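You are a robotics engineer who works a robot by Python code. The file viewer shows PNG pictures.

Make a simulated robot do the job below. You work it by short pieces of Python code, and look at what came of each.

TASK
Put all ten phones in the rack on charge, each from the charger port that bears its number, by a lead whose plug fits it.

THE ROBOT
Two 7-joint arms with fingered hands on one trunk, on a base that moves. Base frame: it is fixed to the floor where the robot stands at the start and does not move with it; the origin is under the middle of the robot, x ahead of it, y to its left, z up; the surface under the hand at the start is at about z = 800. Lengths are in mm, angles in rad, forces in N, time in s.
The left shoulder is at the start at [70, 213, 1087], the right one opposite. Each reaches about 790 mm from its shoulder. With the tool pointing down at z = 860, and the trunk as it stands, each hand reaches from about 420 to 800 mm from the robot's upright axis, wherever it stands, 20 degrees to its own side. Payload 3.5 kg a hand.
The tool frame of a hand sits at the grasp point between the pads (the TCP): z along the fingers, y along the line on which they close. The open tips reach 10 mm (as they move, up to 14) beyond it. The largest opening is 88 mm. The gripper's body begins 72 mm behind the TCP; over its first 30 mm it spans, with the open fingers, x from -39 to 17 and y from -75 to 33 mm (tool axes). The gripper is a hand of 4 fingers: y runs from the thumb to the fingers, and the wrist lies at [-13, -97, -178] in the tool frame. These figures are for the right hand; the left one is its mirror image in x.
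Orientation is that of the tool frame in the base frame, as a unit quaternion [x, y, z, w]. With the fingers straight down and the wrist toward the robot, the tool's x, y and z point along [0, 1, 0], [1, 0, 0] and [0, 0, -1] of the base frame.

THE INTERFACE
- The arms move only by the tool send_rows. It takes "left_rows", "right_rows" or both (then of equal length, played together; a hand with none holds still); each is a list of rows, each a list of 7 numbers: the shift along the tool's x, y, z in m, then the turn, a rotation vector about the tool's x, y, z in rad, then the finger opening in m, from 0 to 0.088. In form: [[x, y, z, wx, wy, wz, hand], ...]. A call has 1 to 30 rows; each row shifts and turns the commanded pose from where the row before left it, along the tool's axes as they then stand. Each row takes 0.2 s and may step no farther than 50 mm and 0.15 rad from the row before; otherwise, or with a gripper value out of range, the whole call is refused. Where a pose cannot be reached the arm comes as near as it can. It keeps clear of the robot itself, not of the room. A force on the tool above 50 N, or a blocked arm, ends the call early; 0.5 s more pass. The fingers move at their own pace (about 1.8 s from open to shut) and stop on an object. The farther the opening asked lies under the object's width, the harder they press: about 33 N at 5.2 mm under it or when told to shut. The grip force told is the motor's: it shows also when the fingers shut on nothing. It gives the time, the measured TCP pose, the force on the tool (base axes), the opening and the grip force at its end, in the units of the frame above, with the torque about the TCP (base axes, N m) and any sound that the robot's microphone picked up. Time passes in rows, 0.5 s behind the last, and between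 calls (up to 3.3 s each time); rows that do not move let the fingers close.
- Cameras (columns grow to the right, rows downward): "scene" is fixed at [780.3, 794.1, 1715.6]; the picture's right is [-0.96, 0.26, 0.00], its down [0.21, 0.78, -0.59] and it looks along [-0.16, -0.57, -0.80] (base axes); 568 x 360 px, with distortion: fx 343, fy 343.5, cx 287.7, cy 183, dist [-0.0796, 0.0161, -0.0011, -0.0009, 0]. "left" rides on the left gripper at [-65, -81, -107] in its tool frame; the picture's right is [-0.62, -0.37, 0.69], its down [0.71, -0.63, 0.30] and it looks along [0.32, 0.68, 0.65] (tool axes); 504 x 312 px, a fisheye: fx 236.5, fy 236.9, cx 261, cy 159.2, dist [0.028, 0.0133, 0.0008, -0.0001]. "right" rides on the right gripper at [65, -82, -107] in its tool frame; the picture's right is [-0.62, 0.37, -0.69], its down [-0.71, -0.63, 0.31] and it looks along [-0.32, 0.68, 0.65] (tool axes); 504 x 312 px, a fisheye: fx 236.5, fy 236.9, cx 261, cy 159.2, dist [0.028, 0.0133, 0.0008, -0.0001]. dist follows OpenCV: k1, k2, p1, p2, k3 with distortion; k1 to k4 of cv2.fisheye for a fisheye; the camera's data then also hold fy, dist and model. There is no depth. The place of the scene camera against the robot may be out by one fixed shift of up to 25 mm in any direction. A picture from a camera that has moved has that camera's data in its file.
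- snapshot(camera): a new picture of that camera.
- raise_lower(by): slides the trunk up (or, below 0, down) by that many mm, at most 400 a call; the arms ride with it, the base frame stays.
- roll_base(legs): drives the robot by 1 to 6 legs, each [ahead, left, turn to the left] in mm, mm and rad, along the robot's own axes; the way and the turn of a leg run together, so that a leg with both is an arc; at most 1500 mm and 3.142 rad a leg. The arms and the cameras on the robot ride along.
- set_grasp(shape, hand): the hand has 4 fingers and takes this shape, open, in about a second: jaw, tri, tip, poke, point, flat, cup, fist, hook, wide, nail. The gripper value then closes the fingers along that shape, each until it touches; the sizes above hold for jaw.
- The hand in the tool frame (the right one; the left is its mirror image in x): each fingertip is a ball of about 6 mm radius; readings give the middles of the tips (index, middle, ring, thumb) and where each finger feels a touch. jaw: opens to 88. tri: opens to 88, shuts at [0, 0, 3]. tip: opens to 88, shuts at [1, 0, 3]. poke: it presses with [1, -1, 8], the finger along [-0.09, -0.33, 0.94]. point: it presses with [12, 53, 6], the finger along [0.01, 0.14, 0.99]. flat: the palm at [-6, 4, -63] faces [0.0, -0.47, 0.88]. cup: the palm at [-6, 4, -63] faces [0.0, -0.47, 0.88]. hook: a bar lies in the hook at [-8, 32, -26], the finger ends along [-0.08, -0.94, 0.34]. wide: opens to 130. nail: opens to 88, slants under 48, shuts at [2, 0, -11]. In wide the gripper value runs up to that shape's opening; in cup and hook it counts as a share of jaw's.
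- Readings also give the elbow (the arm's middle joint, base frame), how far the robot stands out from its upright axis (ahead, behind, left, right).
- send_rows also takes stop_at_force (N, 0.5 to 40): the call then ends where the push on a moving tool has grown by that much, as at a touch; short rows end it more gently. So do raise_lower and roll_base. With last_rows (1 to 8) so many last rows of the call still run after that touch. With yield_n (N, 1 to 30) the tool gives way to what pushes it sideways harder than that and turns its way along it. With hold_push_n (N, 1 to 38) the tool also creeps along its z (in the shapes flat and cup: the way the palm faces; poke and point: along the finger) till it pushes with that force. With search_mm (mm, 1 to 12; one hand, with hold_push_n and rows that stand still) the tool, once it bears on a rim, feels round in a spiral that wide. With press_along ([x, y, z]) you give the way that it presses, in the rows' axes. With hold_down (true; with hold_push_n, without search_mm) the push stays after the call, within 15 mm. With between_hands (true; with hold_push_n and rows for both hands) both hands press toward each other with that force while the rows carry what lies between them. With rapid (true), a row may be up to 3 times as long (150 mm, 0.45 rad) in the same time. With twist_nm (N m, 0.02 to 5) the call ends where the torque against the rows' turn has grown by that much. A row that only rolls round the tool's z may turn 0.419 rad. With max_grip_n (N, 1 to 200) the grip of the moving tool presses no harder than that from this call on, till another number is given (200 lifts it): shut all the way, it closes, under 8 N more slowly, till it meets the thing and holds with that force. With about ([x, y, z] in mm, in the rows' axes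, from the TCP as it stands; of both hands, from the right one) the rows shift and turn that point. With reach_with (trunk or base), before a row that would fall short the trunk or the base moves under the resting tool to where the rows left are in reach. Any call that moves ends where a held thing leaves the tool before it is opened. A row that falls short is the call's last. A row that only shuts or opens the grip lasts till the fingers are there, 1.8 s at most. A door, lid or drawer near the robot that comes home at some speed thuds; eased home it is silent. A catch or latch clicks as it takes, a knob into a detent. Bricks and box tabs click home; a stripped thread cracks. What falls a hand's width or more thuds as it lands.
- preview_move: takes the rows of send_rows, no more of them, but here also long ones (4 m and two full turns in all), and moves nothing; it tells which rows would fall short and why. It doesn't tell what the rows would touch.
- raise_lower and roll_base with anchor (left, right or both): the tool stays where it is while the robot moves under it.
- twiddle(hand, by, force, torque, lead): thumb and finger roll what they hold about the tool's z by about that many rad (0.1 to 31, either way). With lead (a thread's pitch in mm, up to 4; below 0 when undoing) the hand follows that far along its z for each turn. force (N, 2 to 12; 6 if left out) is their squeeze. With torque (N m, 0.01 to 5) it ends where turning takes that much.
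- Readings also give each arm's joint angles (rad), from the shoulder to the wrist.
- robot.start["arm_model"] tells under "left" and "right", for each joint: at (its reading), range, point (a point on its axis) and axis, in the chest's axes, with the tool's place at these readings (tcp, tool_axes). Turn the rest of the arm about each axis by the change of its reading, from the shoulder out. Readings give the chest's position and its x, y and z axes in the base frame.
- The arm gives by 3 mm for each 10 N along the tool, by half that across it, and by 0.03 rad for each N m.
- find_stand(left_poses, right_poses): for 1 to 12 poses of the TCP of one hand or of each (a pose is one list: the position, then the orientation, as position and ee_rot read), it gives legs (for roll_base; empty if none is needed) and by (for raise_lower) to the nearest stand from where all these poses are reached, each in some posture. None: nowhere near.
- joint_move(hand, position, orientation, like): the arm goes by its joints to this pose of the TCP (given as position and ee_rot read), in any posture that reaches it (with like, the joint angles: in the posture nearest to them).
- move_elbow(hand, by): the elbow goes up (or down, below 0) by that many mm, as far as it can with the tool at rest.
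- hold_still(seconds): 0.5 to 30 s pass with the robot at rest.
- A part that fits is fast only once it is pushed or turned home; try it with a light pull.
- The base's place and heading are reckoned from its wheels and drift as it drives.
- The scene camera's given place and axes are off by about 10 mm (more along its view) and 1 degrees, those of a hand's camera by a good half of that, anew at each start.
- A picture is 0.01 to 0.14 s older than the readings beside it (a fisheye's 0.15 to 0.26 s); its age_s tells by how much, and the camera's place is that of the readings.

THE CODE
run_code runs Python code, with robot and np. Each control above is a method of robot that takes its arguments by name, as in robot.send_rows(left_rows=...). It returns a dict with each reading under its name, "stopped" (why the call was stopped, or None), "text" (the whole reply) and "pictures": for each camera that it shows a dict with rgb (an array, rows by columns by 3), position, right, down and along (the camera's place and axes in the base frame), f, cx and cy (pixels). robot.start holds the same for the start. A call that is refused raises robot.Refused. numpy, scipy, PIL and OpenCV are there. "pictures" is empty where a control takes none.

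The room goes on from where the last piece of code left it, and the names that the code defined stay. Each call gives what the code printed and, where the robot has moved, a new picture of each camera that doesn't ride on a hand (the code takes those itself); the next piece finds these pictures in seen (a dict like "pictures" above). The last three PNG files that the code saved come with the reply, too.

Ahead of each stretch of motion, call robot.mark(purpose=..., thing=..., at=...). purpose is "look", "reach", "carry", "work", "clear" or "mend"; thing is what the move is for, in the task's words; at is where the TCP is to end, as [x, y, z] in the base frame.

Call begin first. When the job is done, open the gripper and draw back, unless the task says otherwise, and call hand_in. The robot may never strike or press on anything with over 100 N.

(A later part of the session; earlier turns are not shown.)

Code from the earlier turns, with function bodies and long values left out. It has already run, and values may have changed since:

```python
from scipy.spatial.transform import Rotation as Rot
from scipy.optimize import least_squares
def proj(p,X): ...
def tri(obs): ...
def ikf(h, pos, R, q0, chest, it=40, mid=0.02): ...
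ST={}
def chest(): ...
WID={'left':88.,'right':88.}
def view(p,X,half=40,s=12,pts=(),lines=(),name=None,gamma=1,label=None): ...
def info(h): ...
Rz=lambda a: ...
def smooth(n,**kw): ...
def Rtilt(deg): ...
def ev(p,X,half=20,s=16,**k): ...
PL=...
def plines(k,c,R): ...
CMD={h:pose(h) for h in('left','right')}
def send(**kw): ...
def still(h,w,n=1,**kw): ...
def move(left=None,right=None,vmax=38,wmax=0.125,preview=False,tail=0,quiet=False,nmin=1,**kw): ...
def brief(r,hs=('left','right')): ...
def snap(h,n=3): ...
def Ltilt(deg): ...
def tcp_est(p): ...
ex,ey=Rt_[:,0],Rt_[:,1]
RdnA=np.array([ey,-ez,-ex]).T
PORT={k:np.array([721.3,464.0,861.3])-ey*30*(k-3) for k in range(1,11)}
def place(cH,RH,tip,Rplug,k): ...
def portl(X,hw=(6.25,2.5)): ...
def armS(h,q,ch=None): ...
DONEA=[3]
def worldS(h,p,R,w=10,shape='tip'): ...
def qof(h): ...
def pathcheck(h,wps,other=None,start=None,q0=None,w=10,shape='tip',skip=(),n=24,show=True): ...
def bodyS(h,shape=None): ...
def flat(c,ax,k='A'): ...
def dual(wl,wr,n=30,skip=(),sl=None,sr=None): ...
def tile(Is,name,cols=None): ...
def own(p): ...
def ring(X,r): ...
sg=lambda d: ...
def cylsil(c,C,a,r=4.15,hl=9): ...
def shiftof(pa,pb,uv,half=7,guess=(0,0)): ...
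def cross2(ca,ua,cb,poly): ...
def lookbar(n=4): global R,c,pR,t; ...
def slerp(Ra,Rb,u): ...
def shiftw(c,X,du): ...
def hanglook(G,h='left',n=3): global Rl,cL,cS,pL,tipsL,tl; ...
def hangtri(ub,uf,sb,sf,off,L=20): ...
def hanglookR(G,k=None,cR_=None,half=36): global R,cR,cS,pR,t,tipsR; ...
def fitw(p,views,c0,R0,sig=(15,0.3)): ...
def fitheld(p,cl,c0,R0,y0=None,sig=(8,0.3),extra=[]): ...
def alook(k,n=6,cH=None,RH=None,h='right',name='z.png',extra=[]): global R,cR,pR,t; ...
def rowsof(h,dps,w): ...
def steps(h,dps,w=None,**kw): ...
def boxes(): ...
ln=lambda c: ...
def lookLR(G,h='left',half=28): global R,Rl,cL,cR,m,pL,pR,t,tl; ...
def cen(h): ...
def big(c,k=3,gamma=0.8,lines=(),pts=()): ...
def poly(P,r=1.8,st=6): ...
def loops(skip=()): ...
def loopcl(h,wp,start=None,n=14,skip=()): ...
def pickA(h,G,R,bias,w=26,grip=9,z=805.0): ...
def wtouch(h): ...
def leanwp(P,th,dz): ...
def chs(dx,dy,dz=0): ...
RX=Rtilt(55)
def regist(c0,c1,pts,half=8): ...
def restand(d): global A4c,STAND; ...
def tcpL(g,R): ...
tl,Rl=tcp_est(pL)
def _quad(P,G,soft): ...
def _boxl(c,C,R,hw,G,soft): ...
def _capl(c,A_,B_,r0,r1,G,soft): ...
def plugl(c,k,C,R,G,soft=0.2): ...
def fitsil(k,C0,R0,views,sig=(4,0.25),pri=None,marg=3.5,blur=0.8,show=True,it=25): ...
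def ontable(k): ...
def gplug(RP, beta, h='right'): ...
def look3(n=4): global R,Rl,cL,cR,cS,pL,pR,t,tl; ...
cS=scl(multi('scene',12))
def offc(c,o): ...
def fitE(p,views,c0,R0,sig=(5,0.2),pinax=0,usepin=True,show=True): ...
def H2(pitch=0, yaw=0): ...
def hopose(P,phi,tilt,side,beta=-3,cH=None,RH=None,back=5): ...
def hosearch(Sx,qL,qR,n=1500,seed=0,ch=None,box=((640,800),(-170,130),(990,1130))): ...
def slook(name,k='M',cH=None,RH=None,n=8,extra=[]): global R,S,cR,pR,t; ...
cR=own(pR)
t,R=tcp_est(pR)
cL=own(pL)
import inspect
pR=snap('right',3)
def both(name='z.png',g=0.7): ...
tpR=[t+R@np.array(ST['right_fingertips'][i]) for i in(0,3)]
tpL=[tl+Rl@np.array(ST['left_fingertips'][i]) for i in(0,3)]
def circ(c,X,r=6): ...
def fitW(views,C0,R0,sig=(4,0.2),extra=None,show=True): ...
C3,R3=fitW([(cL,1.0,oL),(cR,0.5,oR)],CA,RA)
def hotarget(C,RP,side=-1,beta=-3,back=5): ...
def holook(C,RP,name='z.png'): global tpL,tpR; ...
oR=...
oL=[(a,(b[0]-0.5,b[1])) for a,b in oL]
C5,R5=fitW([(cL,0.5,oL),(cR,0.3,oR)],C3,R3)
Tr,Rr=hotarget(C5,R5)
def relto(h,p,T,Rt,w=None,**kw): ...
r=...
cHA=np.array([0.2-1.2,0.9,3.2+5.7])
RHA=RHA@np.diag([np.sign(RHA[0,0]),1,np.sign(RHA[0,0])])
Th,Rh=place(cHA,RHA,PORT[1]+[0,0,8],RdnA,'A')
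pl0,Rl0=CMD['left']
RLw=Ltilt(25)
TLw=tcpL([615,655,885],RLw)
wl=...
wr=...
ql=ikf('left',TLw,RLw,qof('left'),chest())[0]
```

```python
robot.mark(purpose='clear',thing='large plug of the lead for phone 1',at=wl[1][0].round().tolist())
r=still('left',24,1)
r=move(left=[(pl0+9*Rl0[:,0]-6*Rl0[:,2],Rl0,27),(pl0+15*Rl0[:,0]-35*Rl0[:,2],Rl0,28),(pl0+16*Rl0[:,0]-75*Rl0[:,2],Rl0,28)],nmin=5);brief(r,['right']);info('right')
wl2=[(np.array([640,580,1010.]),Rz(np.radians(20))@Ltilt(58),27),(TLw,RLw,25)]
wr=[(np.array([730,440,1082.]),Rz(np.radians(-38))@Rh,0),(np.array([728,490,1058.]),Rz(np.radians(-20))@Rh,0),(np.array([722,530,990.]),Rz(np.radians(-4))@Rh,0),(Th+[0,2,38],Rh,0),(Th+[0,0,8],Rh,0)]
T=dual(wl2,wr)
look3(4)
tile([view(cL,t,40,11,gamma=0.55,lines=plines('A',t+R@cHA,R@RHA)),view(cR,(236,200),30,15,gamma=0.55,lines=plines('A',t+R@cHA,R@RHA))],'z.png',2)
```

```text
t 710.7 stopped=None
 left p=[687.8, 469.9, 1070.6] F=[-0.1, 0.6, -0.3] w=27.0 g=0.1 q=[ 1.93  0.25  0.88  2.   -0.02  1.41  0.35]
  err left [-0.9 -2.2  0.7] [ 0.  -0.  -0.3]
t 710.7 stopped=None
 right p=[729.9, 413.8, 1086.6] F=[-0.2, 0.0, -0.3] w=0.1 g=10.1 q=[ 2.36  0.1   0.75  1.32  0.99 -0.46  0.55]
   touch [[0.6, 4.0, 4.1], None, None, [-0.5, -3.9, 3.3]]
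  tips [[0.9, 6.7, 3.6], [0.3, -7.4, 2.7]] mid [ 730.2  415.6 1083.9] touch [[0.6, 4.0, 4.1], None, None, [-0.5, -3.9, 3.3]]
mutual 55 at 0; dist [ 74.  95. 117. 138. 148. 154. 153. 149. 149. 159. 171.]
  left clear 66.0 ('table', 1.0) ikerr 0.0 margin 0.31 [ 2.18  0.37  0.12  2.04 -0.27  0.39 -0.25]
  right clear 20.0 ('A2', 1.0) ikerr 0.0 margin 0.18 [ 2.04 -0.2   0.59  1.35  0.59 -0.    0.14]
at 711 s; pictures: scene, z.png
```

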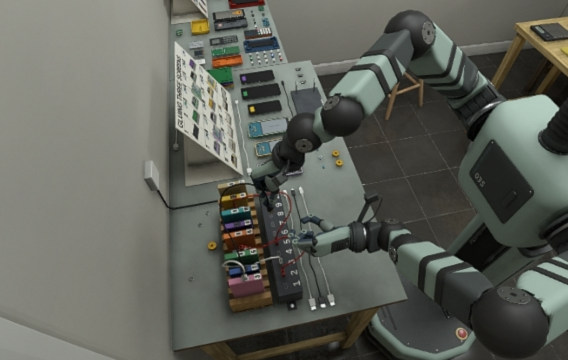

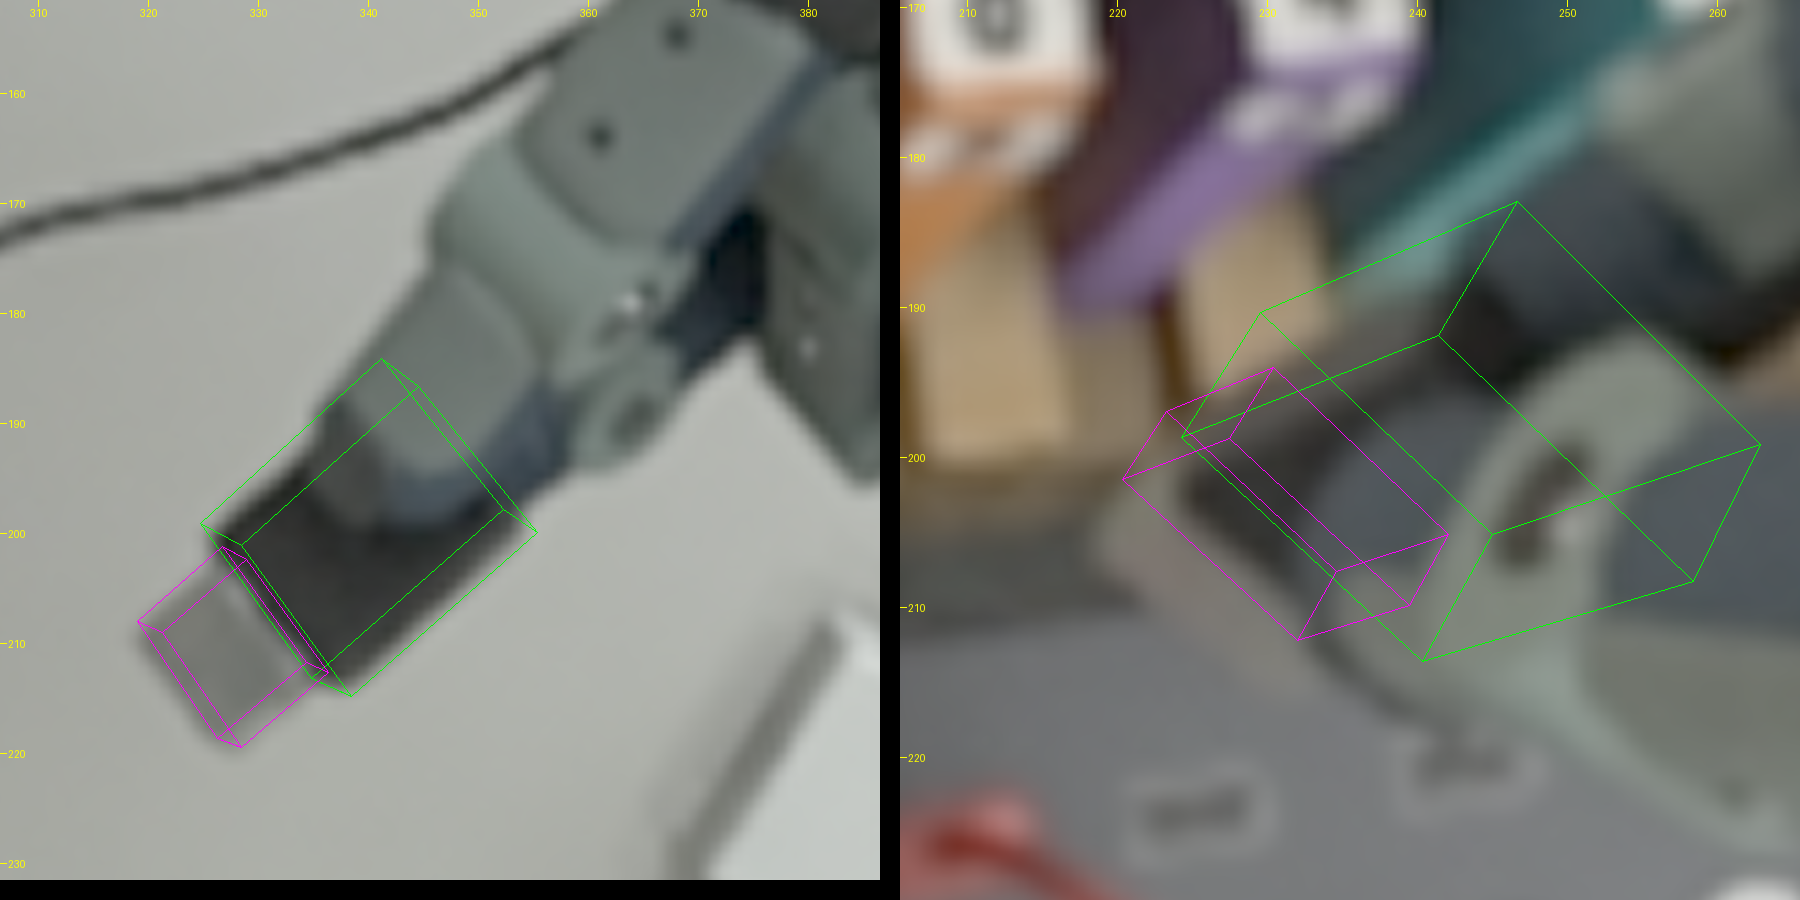

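```python
oR=[((6,18.5,2.25),(218.3,205.3)),((-6,18.5,2.25),(231.5,216.5)),((7.4,9.3,3.5),(223.8,202.5)),((7.4,9.3,3.5),(-7.4,9.3,3.5),(231,210.5)),((7.3,-9.2,3.4),(240.5,194.5))]
oL=[((6,18.5,2.25),(319,208.5)),((-6,18.5,2.25),(326.5,219.8)),((-6,18.5,-2.25),(328.5,220.3)),((7.4,9.3,3.5),(325.5,200)),((-7.4,9.3,-3.5),(337.5,214.5))]
cHA,RHA=fitE(pR,[(cR,0.2,oR),(cL,1.0,oL)],cHA,RHA,pinax=2)
Th,Rh=place(cHA,RHA,PORT[1]+[0,0,8],RdnA,'A');print(Th,Rh)
tile([view(cL,t,40,11,gamma=0.55,lines=plines('A',t+R@cHA,R@RHA)),view(cR,(236,200),30,15,gamma=0.55,lines=plines('A',t+R@cHA,R@RHA))],'z.png',2)
wr=[(np.array([730,440,1082.]),Rz(np.radians(-38))@Rh,0),(np.array([728,490,1058.]),Rz(np.radians(-20))@Rh,0),(np.array([722,530,990.]),Rz(np.radians(-4))@Rh,0),(Th+[0,2,38],Rh,0),(Th+[0,0,1],Rh,0)]
T=dual(wl2,wr)
```

```text
res [ 0.3  0.6 -0.9  0.1 -0.1  0.1  1.2 -0.1  0.2 -0.2  0.3 -0.2 -0.5 -0.2  0.  -0.2  0.1  0.4  0.2] offs [-0.1  0.1  1.6 -0.9] 
 c [-1.9 -0.9 10.4] axis [-0.09 -0.05  0.99] wide [1.   0.01 0.09] pinch in plug [ 1.8 -7.5 -0.4]
[725.44 524.56 898.35] [[ 0.02  1.    0.05]
 [ 1.   -0.02  0.08]
 [ 0.09  0.05 -0.99]]
mutual 55 at 0; dist [ 74.  95. 117. 139. 149. 155. 153. 148. 148. 159. 171.]
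  left clear 66.0 ('table', 1.0) ikerr 0.0 margin 0.31 [ 2.18  0.37  0.12  2.04 -0.27  0.39 -0.25]
  right clear 18.2 ('A2', 1.0) ikerr 0.0 margin 0.20 [ 2.03 -0.18  0.59  1.4   0.56  0.1   0.15]
at 711 s; pictures: z.png
```

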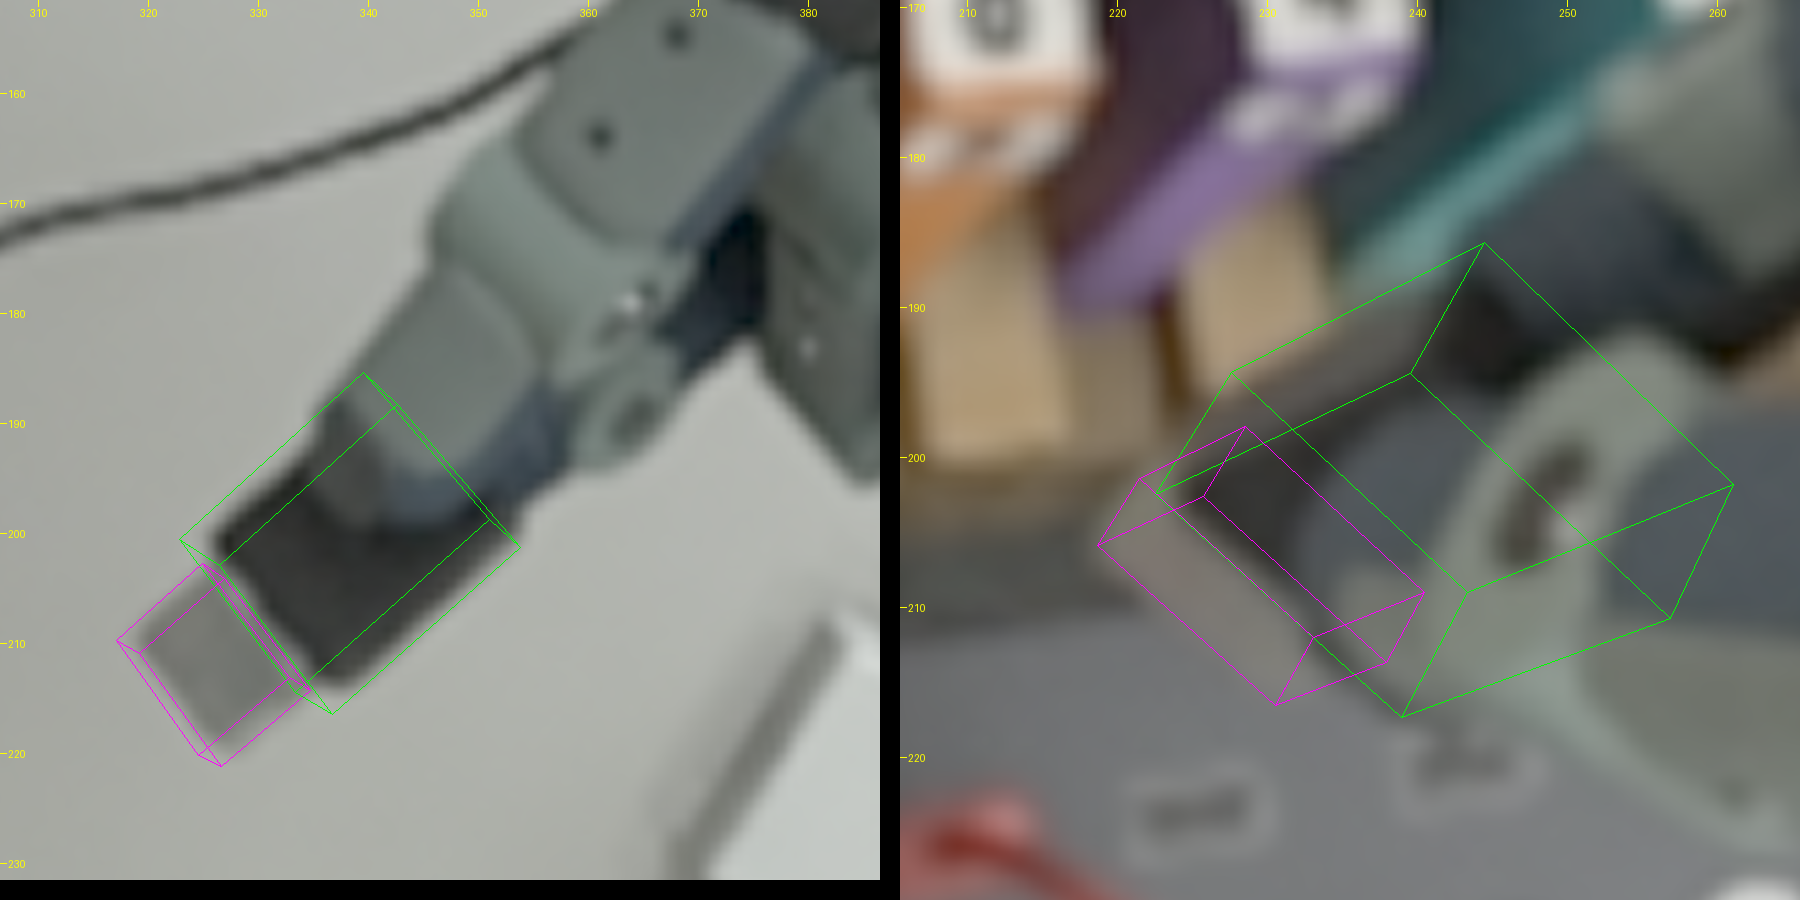

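```python
robot.mark(purpose='carry',thing='large plug of the lead for phone 1, to port 1',at=Th.round().tolist())
r=smooth(19,left=wl2,right=wr,tail=1);print(r.get('heard'));info('right')
pL=snap('left',6);cL=own(pL)
def alook2(k,n=6):
    global pL,cL
    pL=snap('left',n);cL=own(pL);p_=snap('right',1);t_,R_=tcp_est(p_)
    X=PORT[k]+[0,0,8]
    alook(k,n,extra=[ev(cL,X,20,24,lines=[portl(PORT[k])]+plines('A',t_+R_@cHA,R_@RHA)),ev(cL,X,20,24)])
alook2(1)
```

```text
t 715.6 stopped=None
 left p=[613.7, 653.0, 874.2] F=[-0.2, 0.3, 0.0] w=25.3 g=0.0 q=[ 2.18  0.37  0.13  2.06 -0.27  0.4  -0.26]
 right p=[727.3, 524.9, 897.5] F=[-0.7, -0.5, 1.2] w=0.1 g=10.0 q=[ 2.03 -0.16  0.6   1.42  0.57  0.13  0.15]
   touch [[1.3, 3.9, 4.6], None, None, [0.2, -3.8, 3.1]]
  err left [-1.2  0.7 -0.2] [ 0.2 -0.2 -0.3]
  err right [ 1.9  0.3 -1.9] [ 0.2 -0.4 -0.2]
None
  tips [[0.9, 6.7, 3.6], [-0.6, -7.5, 2.9]] mid [727.1 525.3 894.3] touch [[1.3, 3.9, 4.6], None, None, [0.2, -3.8, 3.1]]
tip-port [1.8 0.3 7.7] rot [ 0.2 -0.4 -0.1]
at 716 s; pictures: scene, z.png
```

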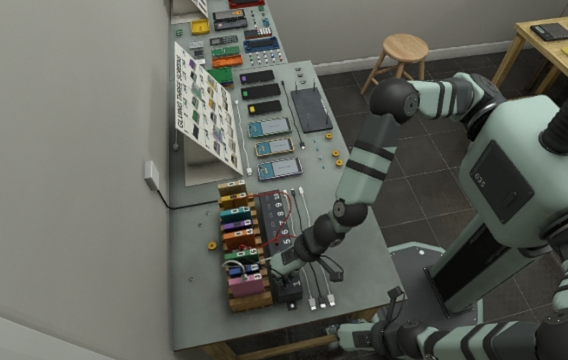

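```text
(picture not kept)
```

```python
def relfix(X,obs,sig=(3,3,1.5)):
    A=[np.diag(1/np.array(sig))];b=[np.zeros(3)]
    for c,d,s in obs:
        J=np.stack([proj(c,X+e)-proj(c,X) for e in np.eye(3)],1);A.append(J/s);b.append(np.array(d)/s)
    A=np.vstack(A);b=np.concatenate(b);d=np.linalg.lstsq(A,b,rcond=None)[0]
    print('fix',d.round(1),'sd',np.sqrt(np.diag(np.linalg.inv(A.T@A))).round(1),'res',(A@d-b)[3:].round(1));return d
d=relfix(PORT[1]+[0,0,3],[(cR,(-0.8,-1.0),0.4),(cL,(-0.6,1.2),0.4)])
tw=t+R@(cHA+RHA[:,1]*18.5);print(tw-PORT[1]+d)
```

```text
fix [ 1.   0.4 -1.4] sd [0.7 0.5 0.8] res [-0.3  0.1 -0.1 -0.6]
[2.8  0.68 6.3 ]
at 716 s; pictures: none, as the robot has not moved
```

```python
robot.mark(purpose='work',thing='large plug into charger port 1',at=[725,524,882])
r=steps('right',[[-1.4,-0.4,-1.5],[-1.3,-0.3,-2.0],[0,0,0]],0);alook2(1)
```

```text
t 716.5 stopped=None
 right p=[724.8, 523.0, 893.3] F=[0.2, -0.1, -0.2] w=0.1 g=10.0 q=[ 2.03 -0.16  0.6   1.43  0.57  0.14  0.15]
   touch [[0.6, 4.2, 3.7], None, None, [-0.3, -4.2, 3.3]]
  tips [[0.9, 6.7, 3.6], [-0.6, -7.5, 2.9]] mid [724.6 523.4 890.1] touch [[0.6, 4.2, 3.7], None, None, [-0.3, -4.2, 3.3]]
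tip-port [-0.7 -0.9  2.8] rot [ 0.2 -0.4 -0.1]
at 717 s; pictures: scene, z.png
```

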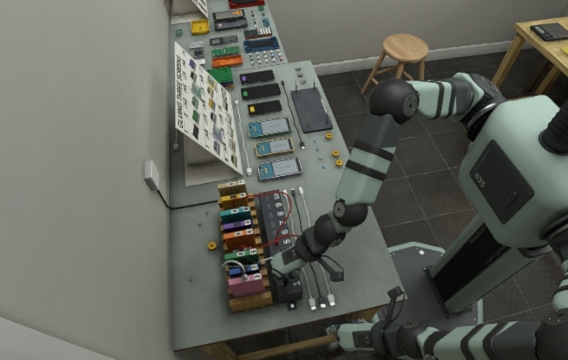

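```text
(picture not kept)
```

```python
d=relfix(PORT[1]+[0,0,2],[(cR,(0.6,-0.5),0.4),(cL,(-0.8,-0.1),0.4)])
e=t+R@(cHA+RHA[:,1]*18.5)-PORT[1]+d;print(e)
zA=t[2]-e[2];print('tcp z at mouth',zA)
r=steps('right',[[-e[0]*.8,-e[1]*.8,-1]]+[[0,0,-2]]*4,0,stop_at_force=4,max_grip_n=12);print(r.get('heard'));alook2(1)
```

```text
fix [ 0.8 -0.1 -0.1] sd [0.7 0.5 0.8] res [-0.3 -0.6  1.  -0.3]
[ 0.09 -0.94  2.69]
tcp z at mouth 890.4224621198538
t 718.0 stopped=stopped in row 5 (right hand): the force on the tool changed by as much as was asked; the commanded pose now lies on the row's line, as far along as the tool got
 right p=[724.5, 524.0, 892.1] F=[0.1, -0.3, 1.6] w=0.1 g=12.2 q=[ 2.02 -0.16  0.6   1.43  0.57  0.15  0.15]
   touch [[1.0, 3.6, 4.1], None, None, [0.4, -4.3, 3.0]]
  tips [[0.9, 6.7, 3.6], [-0.6, -7.5, 2.9]] mid [724.3 524.5 888.9] touch [[1.0, 3.6, 4.1], None, None, [0.4, -4.3, 3.0]]
None
tip-port [-1.1  0.4  0.8] rot [ 0.2 -0.4 -0.2]
at 718 s; pictures: scene, z.png
```

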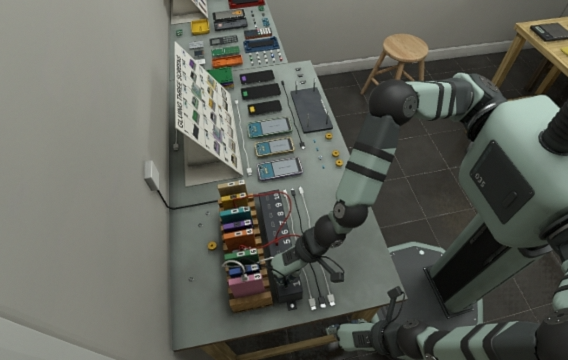

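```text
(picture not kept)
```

```python
r=steps('right',[[0,0,-2]]*4+[[0,0,0]],0,max_grip_n=13);print(r.get('heard'));alook2(1)
```

```text
t 719.1 stopped=None
 right p=[725.0, 526.2, 886.9] F=[-0.6, 1.6, 8.4] w=0.1 g=13.2 q=[ 2.   -0.17  0.59  1.41  0.56  0.15  0.15]
   touch [[1.3, 4.9, 4.6], None, None, [1.0, -2.9, 2.7]]
  tips [[0.9, 6.7, 3.6], [-0.3, -7.2, 2.1]] mid [724.9 526.8 884.1] touch [[1.3, 4.9, 4.6], None, None, [1.0, -2.9, 2.7]]
None
tip-port [-0.5  1.7 -3.3] rot [ 0.3 -0.7 -0.2]
at 719 s; pictures: scene, z.png
```

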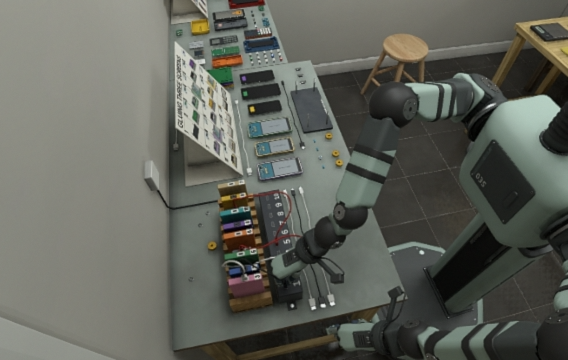

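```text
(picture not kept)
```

```python
r=steps('right',[[0,-0.45,-2]]*4+[[0,0,0]],0,max_grip_n=13);print(r.get('heard'));alook2(1)
```

```text
t 720.4 stopped=None
 right p=[726.8, 524.4, 881.7] F=[-2.2, 0.7, 12.5] w=0.1 g=13.3 q=[ 1.99 -0.17  0.58  1.41  0.56  0.17  0.15]
   touch [[0.9, 4.7, 4.0], None, None, [0.6, -2.8, 3.8]]
 heard: snap
  tips [[0.9, 6.7, 3.6], [-0.3, -7.2, 2.1]] mid [726.8 525.  878.9] touch [[0.9, 4.7, 4.0], None, None, [0.6, -2.8, 3.8]]
snap
tip-port [ 1.3 -0.1 -8.7] rot [ 0.4 -0.9 -0.3]
at 720 s; pictures: scene, z.png
```

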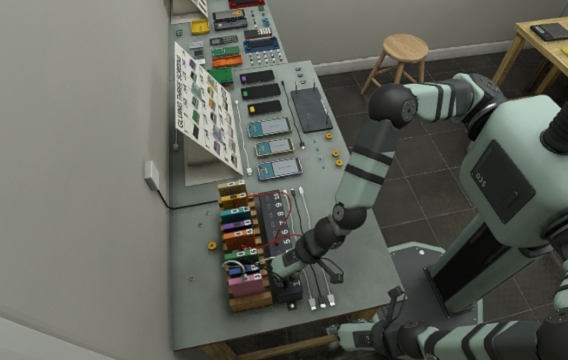

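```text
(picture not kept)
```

```python
DONEA.append(1)
import linecache,re
ks=sorted([k for k in linecache.cache if re.match(r'code\d+$',str(k))],key=lambda k:int(k[4:]))
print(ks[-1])
src={k:''.join(linecache.cache[k][2]) for k in ks}
i0=[i for i,k in enumerate(ks) if 'hold_push_n=3' in src[k] and 'linecache' not in src[k]][-1]
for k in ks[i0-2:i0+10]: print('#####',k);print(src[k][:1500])
look3(2);both()
```

```text
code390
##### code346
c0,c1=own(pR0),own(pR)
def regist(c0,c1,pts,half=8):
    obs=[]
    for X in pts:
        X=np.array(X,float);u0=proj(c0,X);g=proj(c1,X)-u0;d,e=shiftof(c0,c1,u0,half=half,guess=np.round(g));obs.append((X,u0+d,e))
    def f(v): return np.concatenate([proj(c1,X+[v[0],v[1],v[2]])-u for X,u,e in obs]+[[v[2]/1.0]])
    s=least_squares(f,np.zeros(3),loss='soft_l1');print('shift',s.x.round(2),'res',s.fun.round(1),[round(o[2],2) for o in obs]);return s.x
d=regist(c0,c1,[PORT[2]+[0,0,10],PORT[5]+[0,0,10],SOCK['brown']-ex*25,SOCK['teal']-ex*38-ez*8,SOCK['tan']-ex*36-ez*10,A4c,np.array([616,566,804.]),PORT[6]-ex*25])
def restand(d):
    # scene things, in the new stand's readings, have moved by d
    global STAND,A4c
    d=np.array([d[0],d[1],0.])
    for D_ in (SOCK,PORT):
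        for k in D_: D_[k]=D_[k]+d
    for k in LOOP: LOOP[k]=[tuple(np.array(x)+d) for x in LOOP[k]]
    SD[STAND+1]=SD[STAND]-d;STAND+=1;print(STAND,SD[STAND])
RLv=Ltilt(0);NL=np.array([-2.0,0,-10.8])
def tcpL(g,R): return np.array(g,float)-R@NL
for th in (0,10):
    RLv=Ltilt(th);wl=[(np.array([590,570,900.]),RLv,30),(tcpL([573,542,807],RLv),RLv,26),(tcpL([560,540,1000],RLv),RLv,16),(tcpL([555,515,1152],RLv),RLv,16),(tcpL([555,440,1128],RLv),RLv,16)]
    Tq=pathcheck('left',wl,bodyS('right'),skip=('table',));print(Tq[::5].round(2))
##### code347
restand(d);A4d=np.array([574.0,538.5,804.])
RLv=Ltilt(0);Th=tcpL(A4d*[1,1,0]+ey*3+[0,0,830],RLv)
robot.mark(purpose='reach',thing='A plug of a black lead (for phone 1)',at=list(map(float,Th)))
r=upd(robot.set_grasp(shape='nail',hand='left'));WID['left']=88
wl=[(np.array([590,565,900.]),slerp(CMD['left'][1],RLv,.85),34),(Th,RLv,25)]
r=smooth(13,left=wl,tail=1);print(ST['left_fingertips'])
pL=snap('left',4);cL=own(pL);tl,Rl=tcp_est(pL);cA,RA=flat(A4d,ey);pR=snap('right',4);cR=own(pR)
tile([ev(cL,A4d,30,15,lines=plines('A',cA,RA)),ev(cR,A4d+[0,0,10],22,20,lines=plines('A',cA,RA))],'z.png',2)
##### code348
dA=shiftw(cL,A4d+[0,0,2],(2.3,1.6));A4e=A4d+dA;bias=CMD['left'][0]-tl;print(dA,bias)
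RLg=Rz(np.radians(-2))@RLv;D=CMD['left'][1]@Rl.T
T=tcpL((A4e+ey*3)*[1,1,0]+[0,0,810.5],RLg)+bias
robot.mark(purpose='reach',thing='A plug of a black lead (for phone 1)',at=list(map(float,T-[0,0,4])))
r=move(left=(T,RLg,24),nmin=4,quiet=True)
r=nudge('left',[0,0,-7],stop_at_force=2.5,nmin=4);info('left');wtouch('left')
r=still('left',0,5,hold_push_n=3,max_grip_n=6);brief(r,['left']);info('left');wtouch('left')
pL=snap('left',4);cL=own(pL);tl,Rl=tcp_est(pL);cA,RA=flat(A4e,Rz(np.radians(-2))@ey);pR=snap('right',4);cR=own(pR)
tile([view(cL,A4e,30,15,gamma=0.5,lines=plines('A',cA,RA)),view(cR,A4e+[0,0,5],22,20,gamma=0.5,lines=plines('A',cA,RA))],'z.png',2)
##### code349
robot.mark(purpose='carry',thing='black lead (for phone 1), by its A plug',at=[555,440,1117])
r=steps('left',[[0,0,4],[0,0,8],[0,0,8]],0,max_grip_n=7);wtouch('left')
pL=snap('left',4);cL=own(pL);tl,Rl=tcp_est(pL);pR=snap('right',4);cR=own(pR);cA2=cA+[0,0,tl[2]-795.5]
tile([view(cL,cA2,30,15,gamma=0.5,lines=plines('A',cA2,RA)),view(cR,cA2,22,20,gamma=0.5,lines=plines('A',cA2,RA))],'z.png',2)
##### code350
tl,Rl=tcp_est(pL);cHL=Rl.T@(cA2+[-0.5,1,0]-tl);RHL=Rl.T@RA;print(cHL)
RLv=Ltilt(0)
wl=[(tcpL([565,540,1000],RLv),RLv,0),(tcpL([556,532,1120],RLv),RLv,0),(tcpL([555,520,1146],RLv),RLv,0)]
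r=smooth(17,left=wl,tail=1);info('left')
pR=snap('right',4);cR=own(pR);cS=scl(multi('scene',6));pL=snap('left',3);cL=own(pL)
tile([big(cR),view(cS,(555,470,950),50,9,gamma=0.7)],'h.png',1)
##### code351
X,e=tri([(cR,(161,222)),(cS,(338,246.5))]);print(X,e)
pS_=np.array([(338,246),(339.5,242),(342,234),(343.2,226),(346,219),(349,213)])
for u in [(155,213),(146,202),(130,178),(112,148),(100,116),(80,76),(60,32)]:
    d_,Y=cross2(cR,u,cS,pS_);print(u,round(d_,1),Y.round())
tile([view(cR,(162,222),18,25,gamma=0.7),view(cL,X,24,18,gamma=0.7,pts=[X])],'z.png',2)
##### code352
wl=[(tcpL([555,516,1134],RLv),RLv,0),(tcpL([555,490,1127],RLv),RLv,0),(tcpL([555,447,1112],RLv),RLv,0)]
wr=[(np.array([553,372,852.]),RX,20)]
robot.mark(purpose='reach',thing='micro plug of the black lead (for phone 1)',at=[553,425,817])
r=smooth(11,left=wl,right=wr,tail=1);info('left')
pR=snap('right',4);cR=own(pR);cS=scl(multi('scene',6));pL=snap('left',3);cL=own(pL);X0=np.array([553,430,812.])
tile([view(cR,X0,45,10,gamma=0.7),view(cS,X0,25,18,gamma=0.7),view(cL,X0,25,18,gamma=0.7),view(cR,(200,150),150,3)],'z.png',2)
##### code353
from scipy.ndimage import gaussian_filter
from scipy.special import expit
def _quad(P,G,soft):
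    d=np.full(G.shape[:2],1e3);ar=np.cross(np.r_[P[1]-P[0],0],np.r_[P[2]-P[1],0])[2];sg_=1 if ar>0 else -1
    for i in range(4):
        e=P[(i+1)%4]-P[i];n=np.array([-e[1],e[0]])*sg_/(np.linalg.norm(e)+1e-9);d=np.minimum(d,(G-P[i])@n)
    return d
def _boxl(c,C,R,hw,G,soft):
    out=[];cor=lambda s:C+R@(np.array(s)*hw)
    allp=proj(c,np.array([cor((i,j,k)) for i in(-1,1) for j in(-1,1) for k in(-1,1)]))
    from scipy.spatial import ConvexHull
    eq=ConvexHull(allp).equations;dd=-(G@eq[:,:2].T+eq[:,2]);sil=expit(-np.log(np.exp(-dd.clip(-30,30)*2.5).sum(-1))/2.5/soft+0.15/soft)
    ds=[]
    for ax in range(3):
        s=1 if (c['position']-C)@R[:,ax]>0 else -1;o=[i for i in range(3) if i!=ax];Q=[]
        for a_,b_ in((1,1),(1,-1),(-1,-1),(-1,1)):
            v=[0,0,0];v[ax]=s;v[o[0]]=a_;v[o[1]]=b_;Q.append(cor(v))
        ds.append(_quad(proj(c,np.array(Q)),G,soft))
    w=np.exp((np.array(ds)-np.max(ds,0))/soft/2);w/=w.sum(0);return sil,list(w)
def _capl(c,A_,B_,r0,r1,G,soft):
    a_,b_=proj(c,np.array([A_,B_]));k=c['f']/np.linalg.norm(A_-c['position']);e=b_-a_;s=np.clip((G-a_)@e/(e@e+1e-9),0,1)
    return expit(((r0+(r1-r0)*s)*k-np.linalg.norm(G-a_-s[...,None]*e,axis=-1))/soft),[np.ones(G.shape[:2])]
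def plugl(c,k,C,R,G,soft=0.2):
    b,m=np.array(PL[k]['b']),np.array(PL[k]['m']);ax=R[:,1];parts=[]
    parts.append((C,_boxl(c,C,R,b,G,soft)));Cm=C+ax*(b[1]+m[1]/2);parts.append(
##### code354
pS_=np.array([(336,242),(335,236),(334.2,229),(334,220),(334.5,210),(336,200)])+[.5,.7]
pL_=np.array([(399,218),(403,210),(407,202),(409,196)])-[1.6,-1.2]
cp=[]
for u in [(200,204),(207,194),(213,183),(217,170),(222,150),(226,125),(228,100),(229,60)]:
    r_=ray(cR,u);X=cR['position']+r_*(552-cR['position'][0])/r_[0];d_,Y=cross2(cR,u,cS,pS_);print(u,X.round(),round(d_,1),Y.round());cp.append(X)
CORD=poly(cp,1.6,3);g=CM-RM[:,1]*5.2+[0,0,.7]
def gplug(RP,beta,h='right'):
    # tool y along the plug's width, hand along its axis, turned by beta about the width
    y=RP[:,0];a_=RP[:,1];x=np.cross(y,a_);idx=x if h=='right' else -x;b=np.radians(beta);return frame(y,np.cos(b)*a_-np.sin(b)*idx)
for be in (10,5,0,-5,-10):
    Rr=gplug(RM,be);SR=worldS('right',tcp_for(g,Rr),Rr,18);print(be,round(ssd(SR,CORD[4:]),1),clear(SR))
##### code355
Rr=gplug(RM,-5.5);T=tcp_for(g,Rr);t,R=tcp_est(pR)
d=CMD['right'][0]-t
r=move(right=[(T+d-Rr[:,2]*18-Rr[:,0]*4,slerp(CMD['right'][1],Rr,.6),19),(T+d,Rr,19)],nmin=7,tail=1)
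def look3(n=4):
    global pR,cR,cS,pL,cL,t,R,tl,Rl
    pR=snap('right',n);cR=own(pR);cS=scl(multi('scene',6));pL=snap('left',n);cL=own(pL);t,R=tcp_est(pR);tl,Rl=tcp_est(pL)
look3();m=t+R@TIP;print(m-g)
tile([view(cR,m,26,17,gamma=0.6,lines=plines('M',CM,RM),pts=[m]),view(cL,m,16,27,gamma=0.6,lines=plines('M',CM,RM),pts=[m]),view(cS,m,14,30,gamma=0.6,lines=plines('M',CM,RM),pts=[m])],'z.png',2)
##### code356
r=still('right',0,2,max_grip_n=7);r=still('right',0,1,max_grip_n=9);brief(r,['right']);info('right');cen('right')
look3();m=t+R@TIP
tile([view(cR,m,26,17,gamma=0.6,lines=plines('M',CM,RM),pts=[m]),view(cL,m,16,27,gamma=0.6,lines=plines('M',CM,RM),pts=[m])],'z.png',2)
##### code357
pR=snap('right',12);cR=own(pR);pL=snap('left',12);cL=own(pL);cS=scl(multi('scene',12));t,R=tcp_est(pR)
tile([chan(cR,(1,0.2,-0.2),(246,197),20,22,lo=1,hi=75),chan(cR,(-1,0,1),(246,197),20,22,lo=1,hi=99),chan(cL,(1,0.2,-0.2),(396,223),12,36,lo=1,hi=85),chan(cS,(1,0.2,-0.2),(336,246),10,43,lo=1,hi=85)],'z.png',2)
at 720 s; pictures: z.png
```

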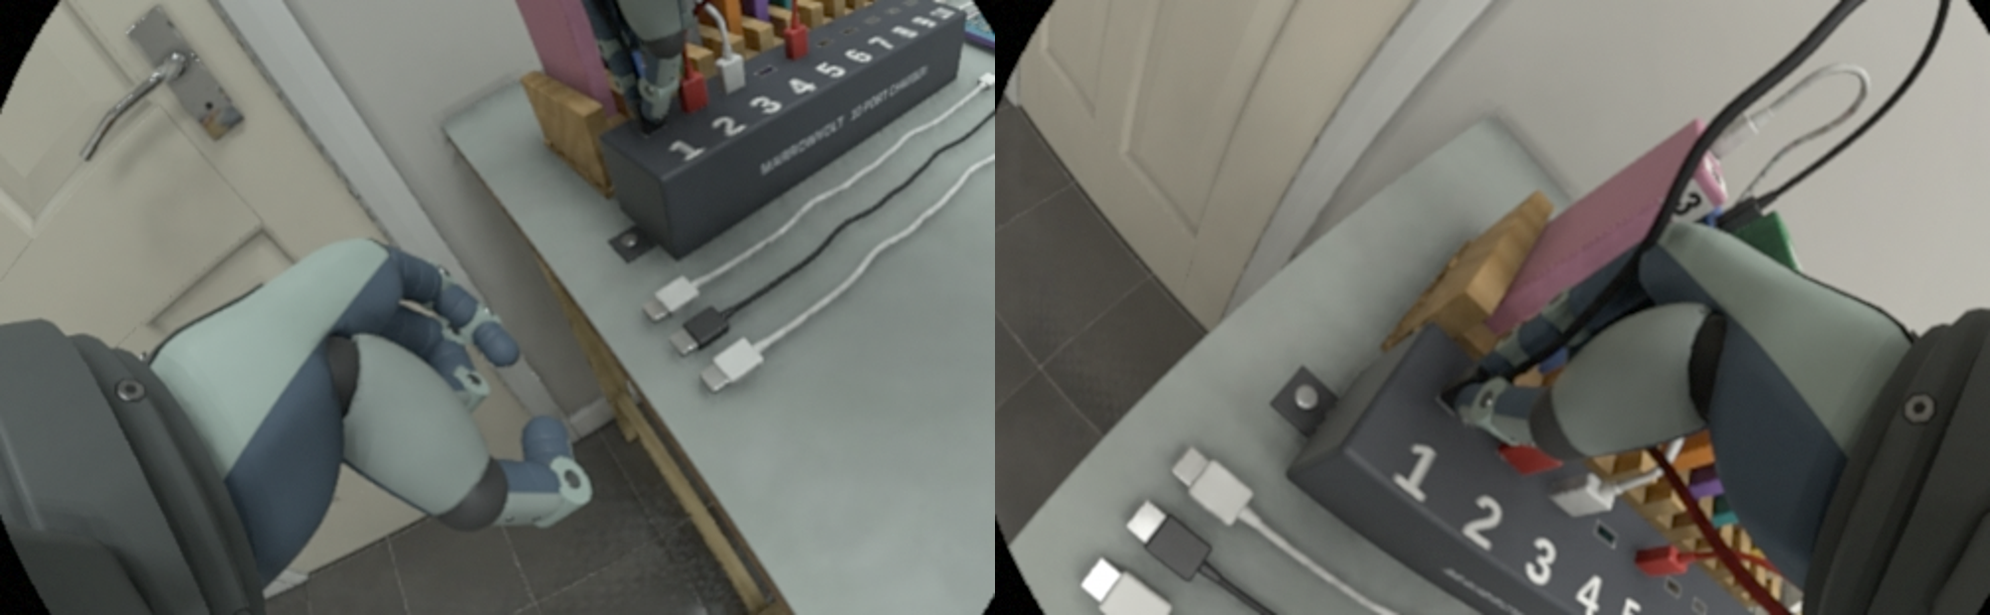

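```python
print(ST['left_fingertips'],ST['left_width']);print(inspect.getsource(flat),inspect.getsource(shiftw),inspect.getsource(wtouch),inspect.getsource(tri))
pL=snap('left',6);cL=own(pL);pR=snap('right',6);cR=own(pR)
As=[np.array([616.5,566,803.5]),np.array([641.5,566,803.5]),np.array([666.5,565,803.5])]
ls=sum([plines('A',*flat(a,ey)) for a in As],[])
tile([view(cL,As[1],40,12,gamma=1,lines=ls),view(cR,As[1]+[4,0,0],42,11,gamma=1,lines=ls)],'z.png',2)
pr0,Rr0=CMD['right']
wr=[(pr0+[0,-1,22],Rr0,22),(pr0+[-3,-8,75],Rr0,22),(np.array([705,485,1035.]),Rtilt(12),22),(np.array([630,410,1045.]),Rtilt(30),22),(np.array([565,345,960.]),Rtilt(48),20),(np.array([555,330,900.]),RX,20)]
pathcheck('right',wr,bodyS('left'));print(loopcl('right',wr,n=20))
```

```text
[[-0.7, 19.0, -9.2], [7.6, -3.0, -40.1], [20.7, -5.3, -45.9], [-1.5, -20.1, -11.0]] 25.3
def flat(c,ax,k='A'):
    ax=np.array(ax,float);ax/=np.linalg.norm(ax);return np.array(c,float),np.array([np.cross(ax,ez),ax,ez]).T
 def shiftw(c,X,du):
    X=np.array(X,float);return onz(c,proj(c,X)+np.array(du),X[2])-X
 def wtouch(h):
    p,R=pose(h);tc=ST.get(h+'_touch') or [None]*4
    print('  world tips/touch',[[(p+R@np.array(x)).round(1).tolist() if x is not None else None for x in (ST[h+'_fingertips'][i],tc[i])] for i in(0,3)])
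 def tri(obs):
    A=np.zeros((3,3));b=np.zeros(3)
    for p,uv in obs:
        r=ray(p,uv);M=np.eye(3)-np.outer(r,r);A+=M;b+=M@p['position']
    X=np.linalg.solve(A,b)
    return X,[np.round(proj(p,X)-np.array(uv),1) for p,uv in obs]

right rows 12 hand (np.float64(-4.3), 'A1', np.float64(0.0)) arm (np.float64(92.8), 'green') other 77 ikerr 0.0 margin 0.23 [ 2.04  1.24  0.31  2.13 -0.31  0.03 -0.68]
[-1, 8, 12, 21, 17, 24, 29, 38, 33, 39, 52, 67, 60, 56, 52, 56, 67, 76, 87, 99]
at 720 s; pictures: z.png
```

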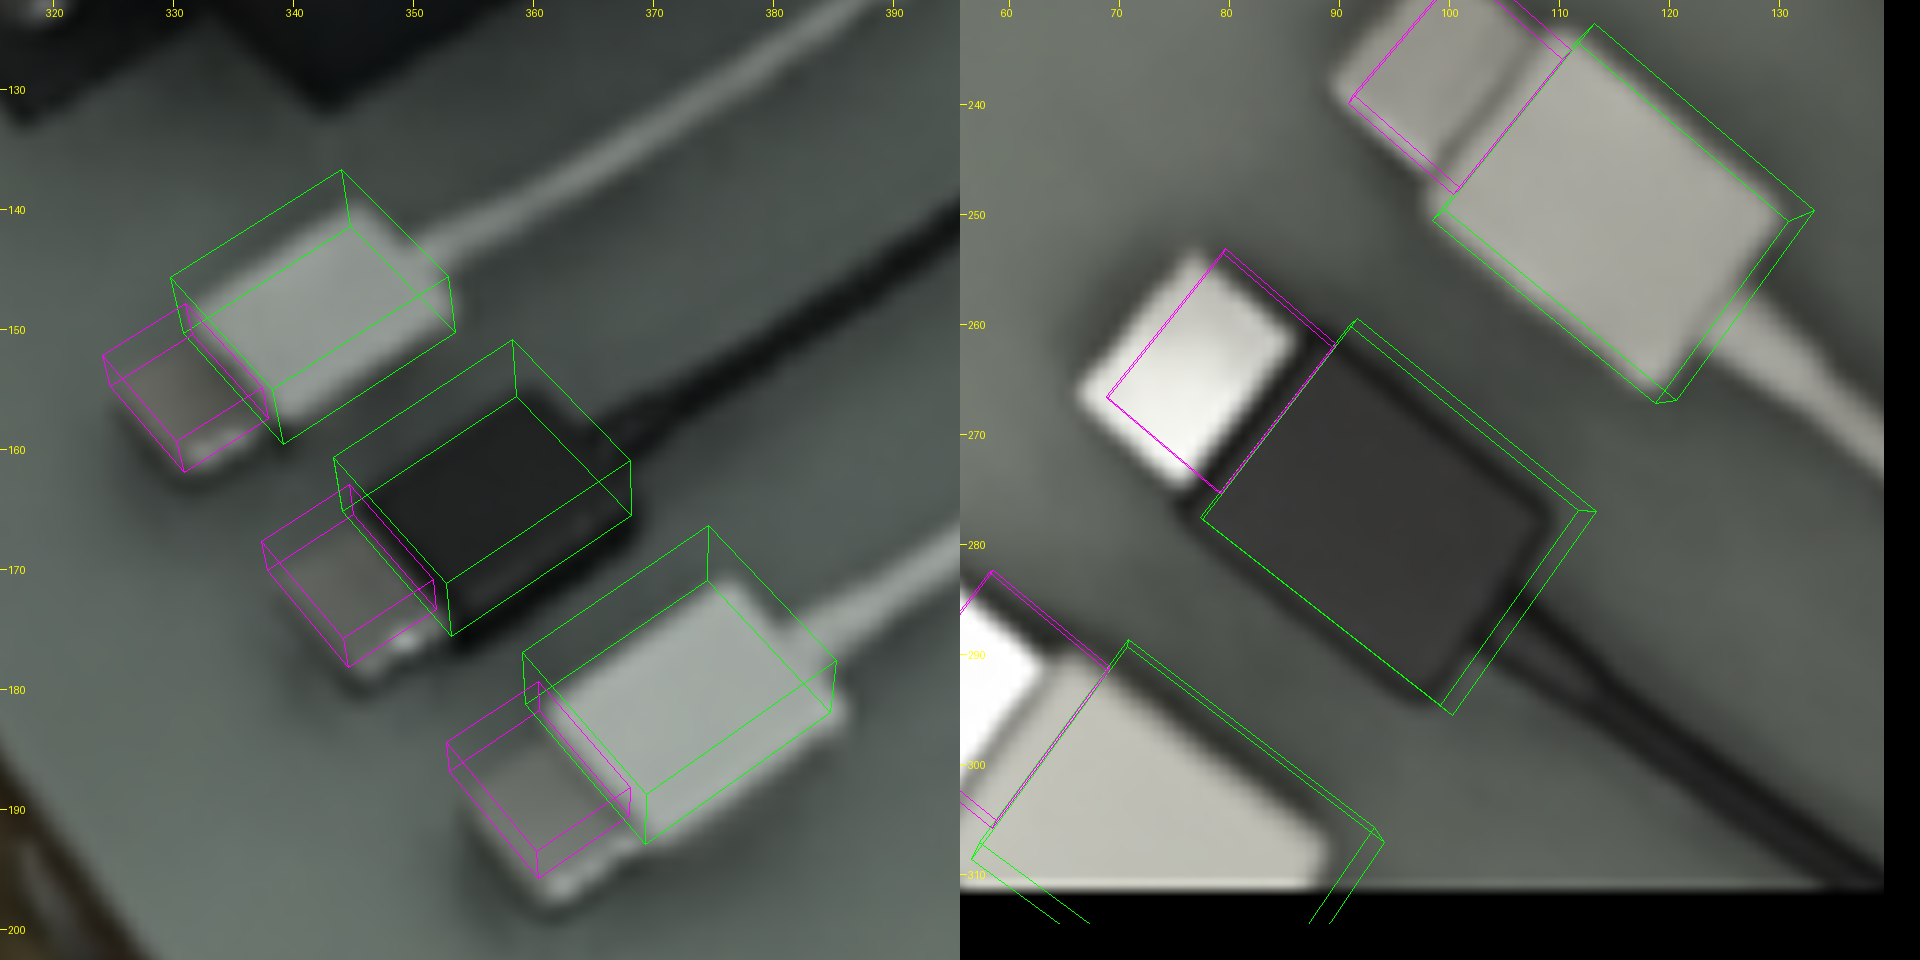

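```python
PL['A']={'b':(7.5,9.3,3.5),'m':(6,9.2,2.25)}
A3=np.array([615,566.5,803.2])
robot.mark(purpose='clear',thing='large plug in charger port 1',at=[722,516,950])
r=send(right_rows=rowsof('right',[[0,0,2],[0,0,2.5]],16)+rowsof('right',[[0,0,4],[0,-0.5,9],[0,-1.5,16],[-1,-3,24],[-2,-5,30]],21));brief(r,['right']);print(r.get('heard'))
wr=[(np.array([705,485,1035.]),Rtilt(12),22),(np.array([630,410,1045.]),Rtilt(30),22),(np.array([565,345,960.]),Rtilt(48),20),(np.array([555,330,900.]),RX,20)]
RLv=Ltilt(0);Th=tcpL(A3*[1,1,0]+ey*3+[-0.5,0,826],RLv)
wl=[(np.array([614,630,866.]),Ltilt(18),23),(np.array([614,585,842.]),Ltilt(5),20),(Th,RLv,19)]
T=dual(wl,wr)
```

```text
t 722.4 stopped=None
 right p=[721.4, 512.7, 962.5] F=[0.6, -0.1, -0.4] w=22.5 g=0.1 q=[ 2.21 -0.1   0.64  1.53  0.59  0.04  0.15]
None
mutual 106 at 0; dist [197. 216. 240. 249. 261. 276. 270. 267. 269. 268. 263.]
  left clear 6.2 ('table', 1.0) ikerr 0.0 margin 0.18 [ 2.05 -0.22  0.39  1.87  0.44  0.44  0.32]
  right clear 28.0 ('pink', 0.0) ikerr 0.0 margin 0.24 [ 2.04  1.24  0.3   2.13 -0.31  0.03 -0.68]
at 722 s; pictures: scene
```

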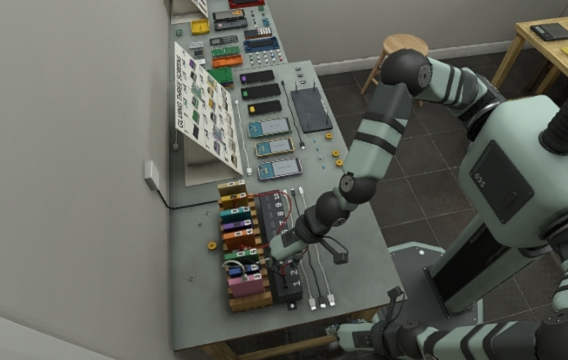

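```python
robot.mark(purpose='reach',thing='A plug of a white lead (for phone 6)',at=Th.round().tolist())
r=smooth(18,left=wl,right=wr,tail=1);print(r.get('heard'),ST['left_fingertips']);wtouch('left')
look3(4)
def picklook(A,ax=ey,others=()):
    tp=[tl+Rl@np.array(ST['left_fingertips'][i]) for i in(0,3)];print('tips',[x.round(1) for x in tp])
    ls=plines('A',*flat(A,ax))+sum([plines('A',*flat(a,ey)) for a in others],[])
    tile([view(cL,A+[5,0,3],36,13,gamma=0.8,lines=ls+[circ(cL,x) for x in tp]),view(cR,A+[5,0,5],26,18,gamma=0.8,lines=ls+[circ(cR,x) for x in tp]),big(cR,2),big(cS,1.7) if False else view(cS,(730,440,920),78,6,gamma=0.7)],'z.png',2)
picklook(A3,others=[A3+[25,0,0]])
```

```text
t 727.1 stopped=None
 left p=[614.0, 571.3, 812.7] F=[0.5, 0.1, -0.2] w=20.4 g=0.1 q=[ 2.03 -0.17  0.43  1.88  0.49  0.47  0.28]
 right p=[553.6, 328.5, 900.3] F=[0.4, -0.5, 0.7] w=20.4 g=0.1 q=[ 2.06  1.25  0.29  2.15 -0.3   0.04 -0.69]
  err left [-0.7 -0.2 -2.5] [ 0.2 -0.4 -0.3]
  err right [-1.4 -1.5  0.3] [-0.2  0.1  0. ]
None [[-1.8, 15.7, -9.2], [7.6, -3.0, -40.1], [22.0, -6.7, -46.4], [-1.9, -17.3, -12.1]]
  world tips/touch [[[629.5, 568.8, 822.0], None], [[596.5, 570.1, 824.7], None]]
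tips [array([629. , 569.1, 822.6]), array([596.1, 570.4, 825.3])]
at 727 s; pictures: scene, z.png
```

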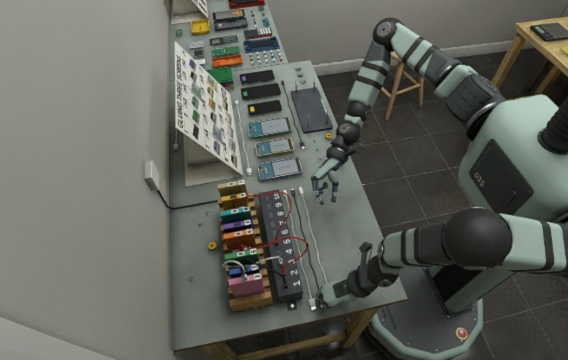

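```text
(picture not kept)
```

```python
def fitflat(c,obs,C0,ax=ey,k='A',z=None):
    def f(v):
        C,Rp=flat(C0+[v[0],v[1],0],Rz(v[2])@ax);return np.r_[np.concatenate([(proj(c,C+Rp@np.array(a,float))-u)/0.5 for a,u in obs]),v[2]/0.15]
    s=least_squares(f,np.zeros(3));print('C',(C0+[s.x[0],s.x[1],0]).round(1),'yaw',np.degrees(s.x[2]).round(1),'res',(s.fun[:-1]*.5).round(1));return C0+[s.x[0],s.x[1],0],Rz(s.x[2])@ax
bx,by,bz=7.3,9.1,3.3
A3e,ax3=fitflat(cL,[((bx,-by,bz),(286.5,185.5)),((bx,by,bz),(268.3,204)),((-bx,-by,-bz),(296.7,201.5))],A3)
A2e,ax2=fitflat(cL,[((bx,-by,bz),(271.3,162.3)),((-bx,by,-bz),(268,194)),((-bx,-by,-bz),(285,177.5))],A3+[25,0,0])
tile([ev(cL,A3+[5,0,3],36,13,lines=plines('A',*flat(A3e,ax3))+plines('A',*flat(A2e,ax2))),ev(cL,A3+[5,0,3],36,13)],'z.png',2)
```

```text
C [614.1 570.  803.2] yaw 0.9 res [-2.5 -0.2 -0.9 -1.   3.   1.1]
C [638.6 568.4 803.2] yaw -2.0 res [-0.1 -0.4  0.5 -0.  -0.4  0.4]
at 727 s; pictures: z.png
```

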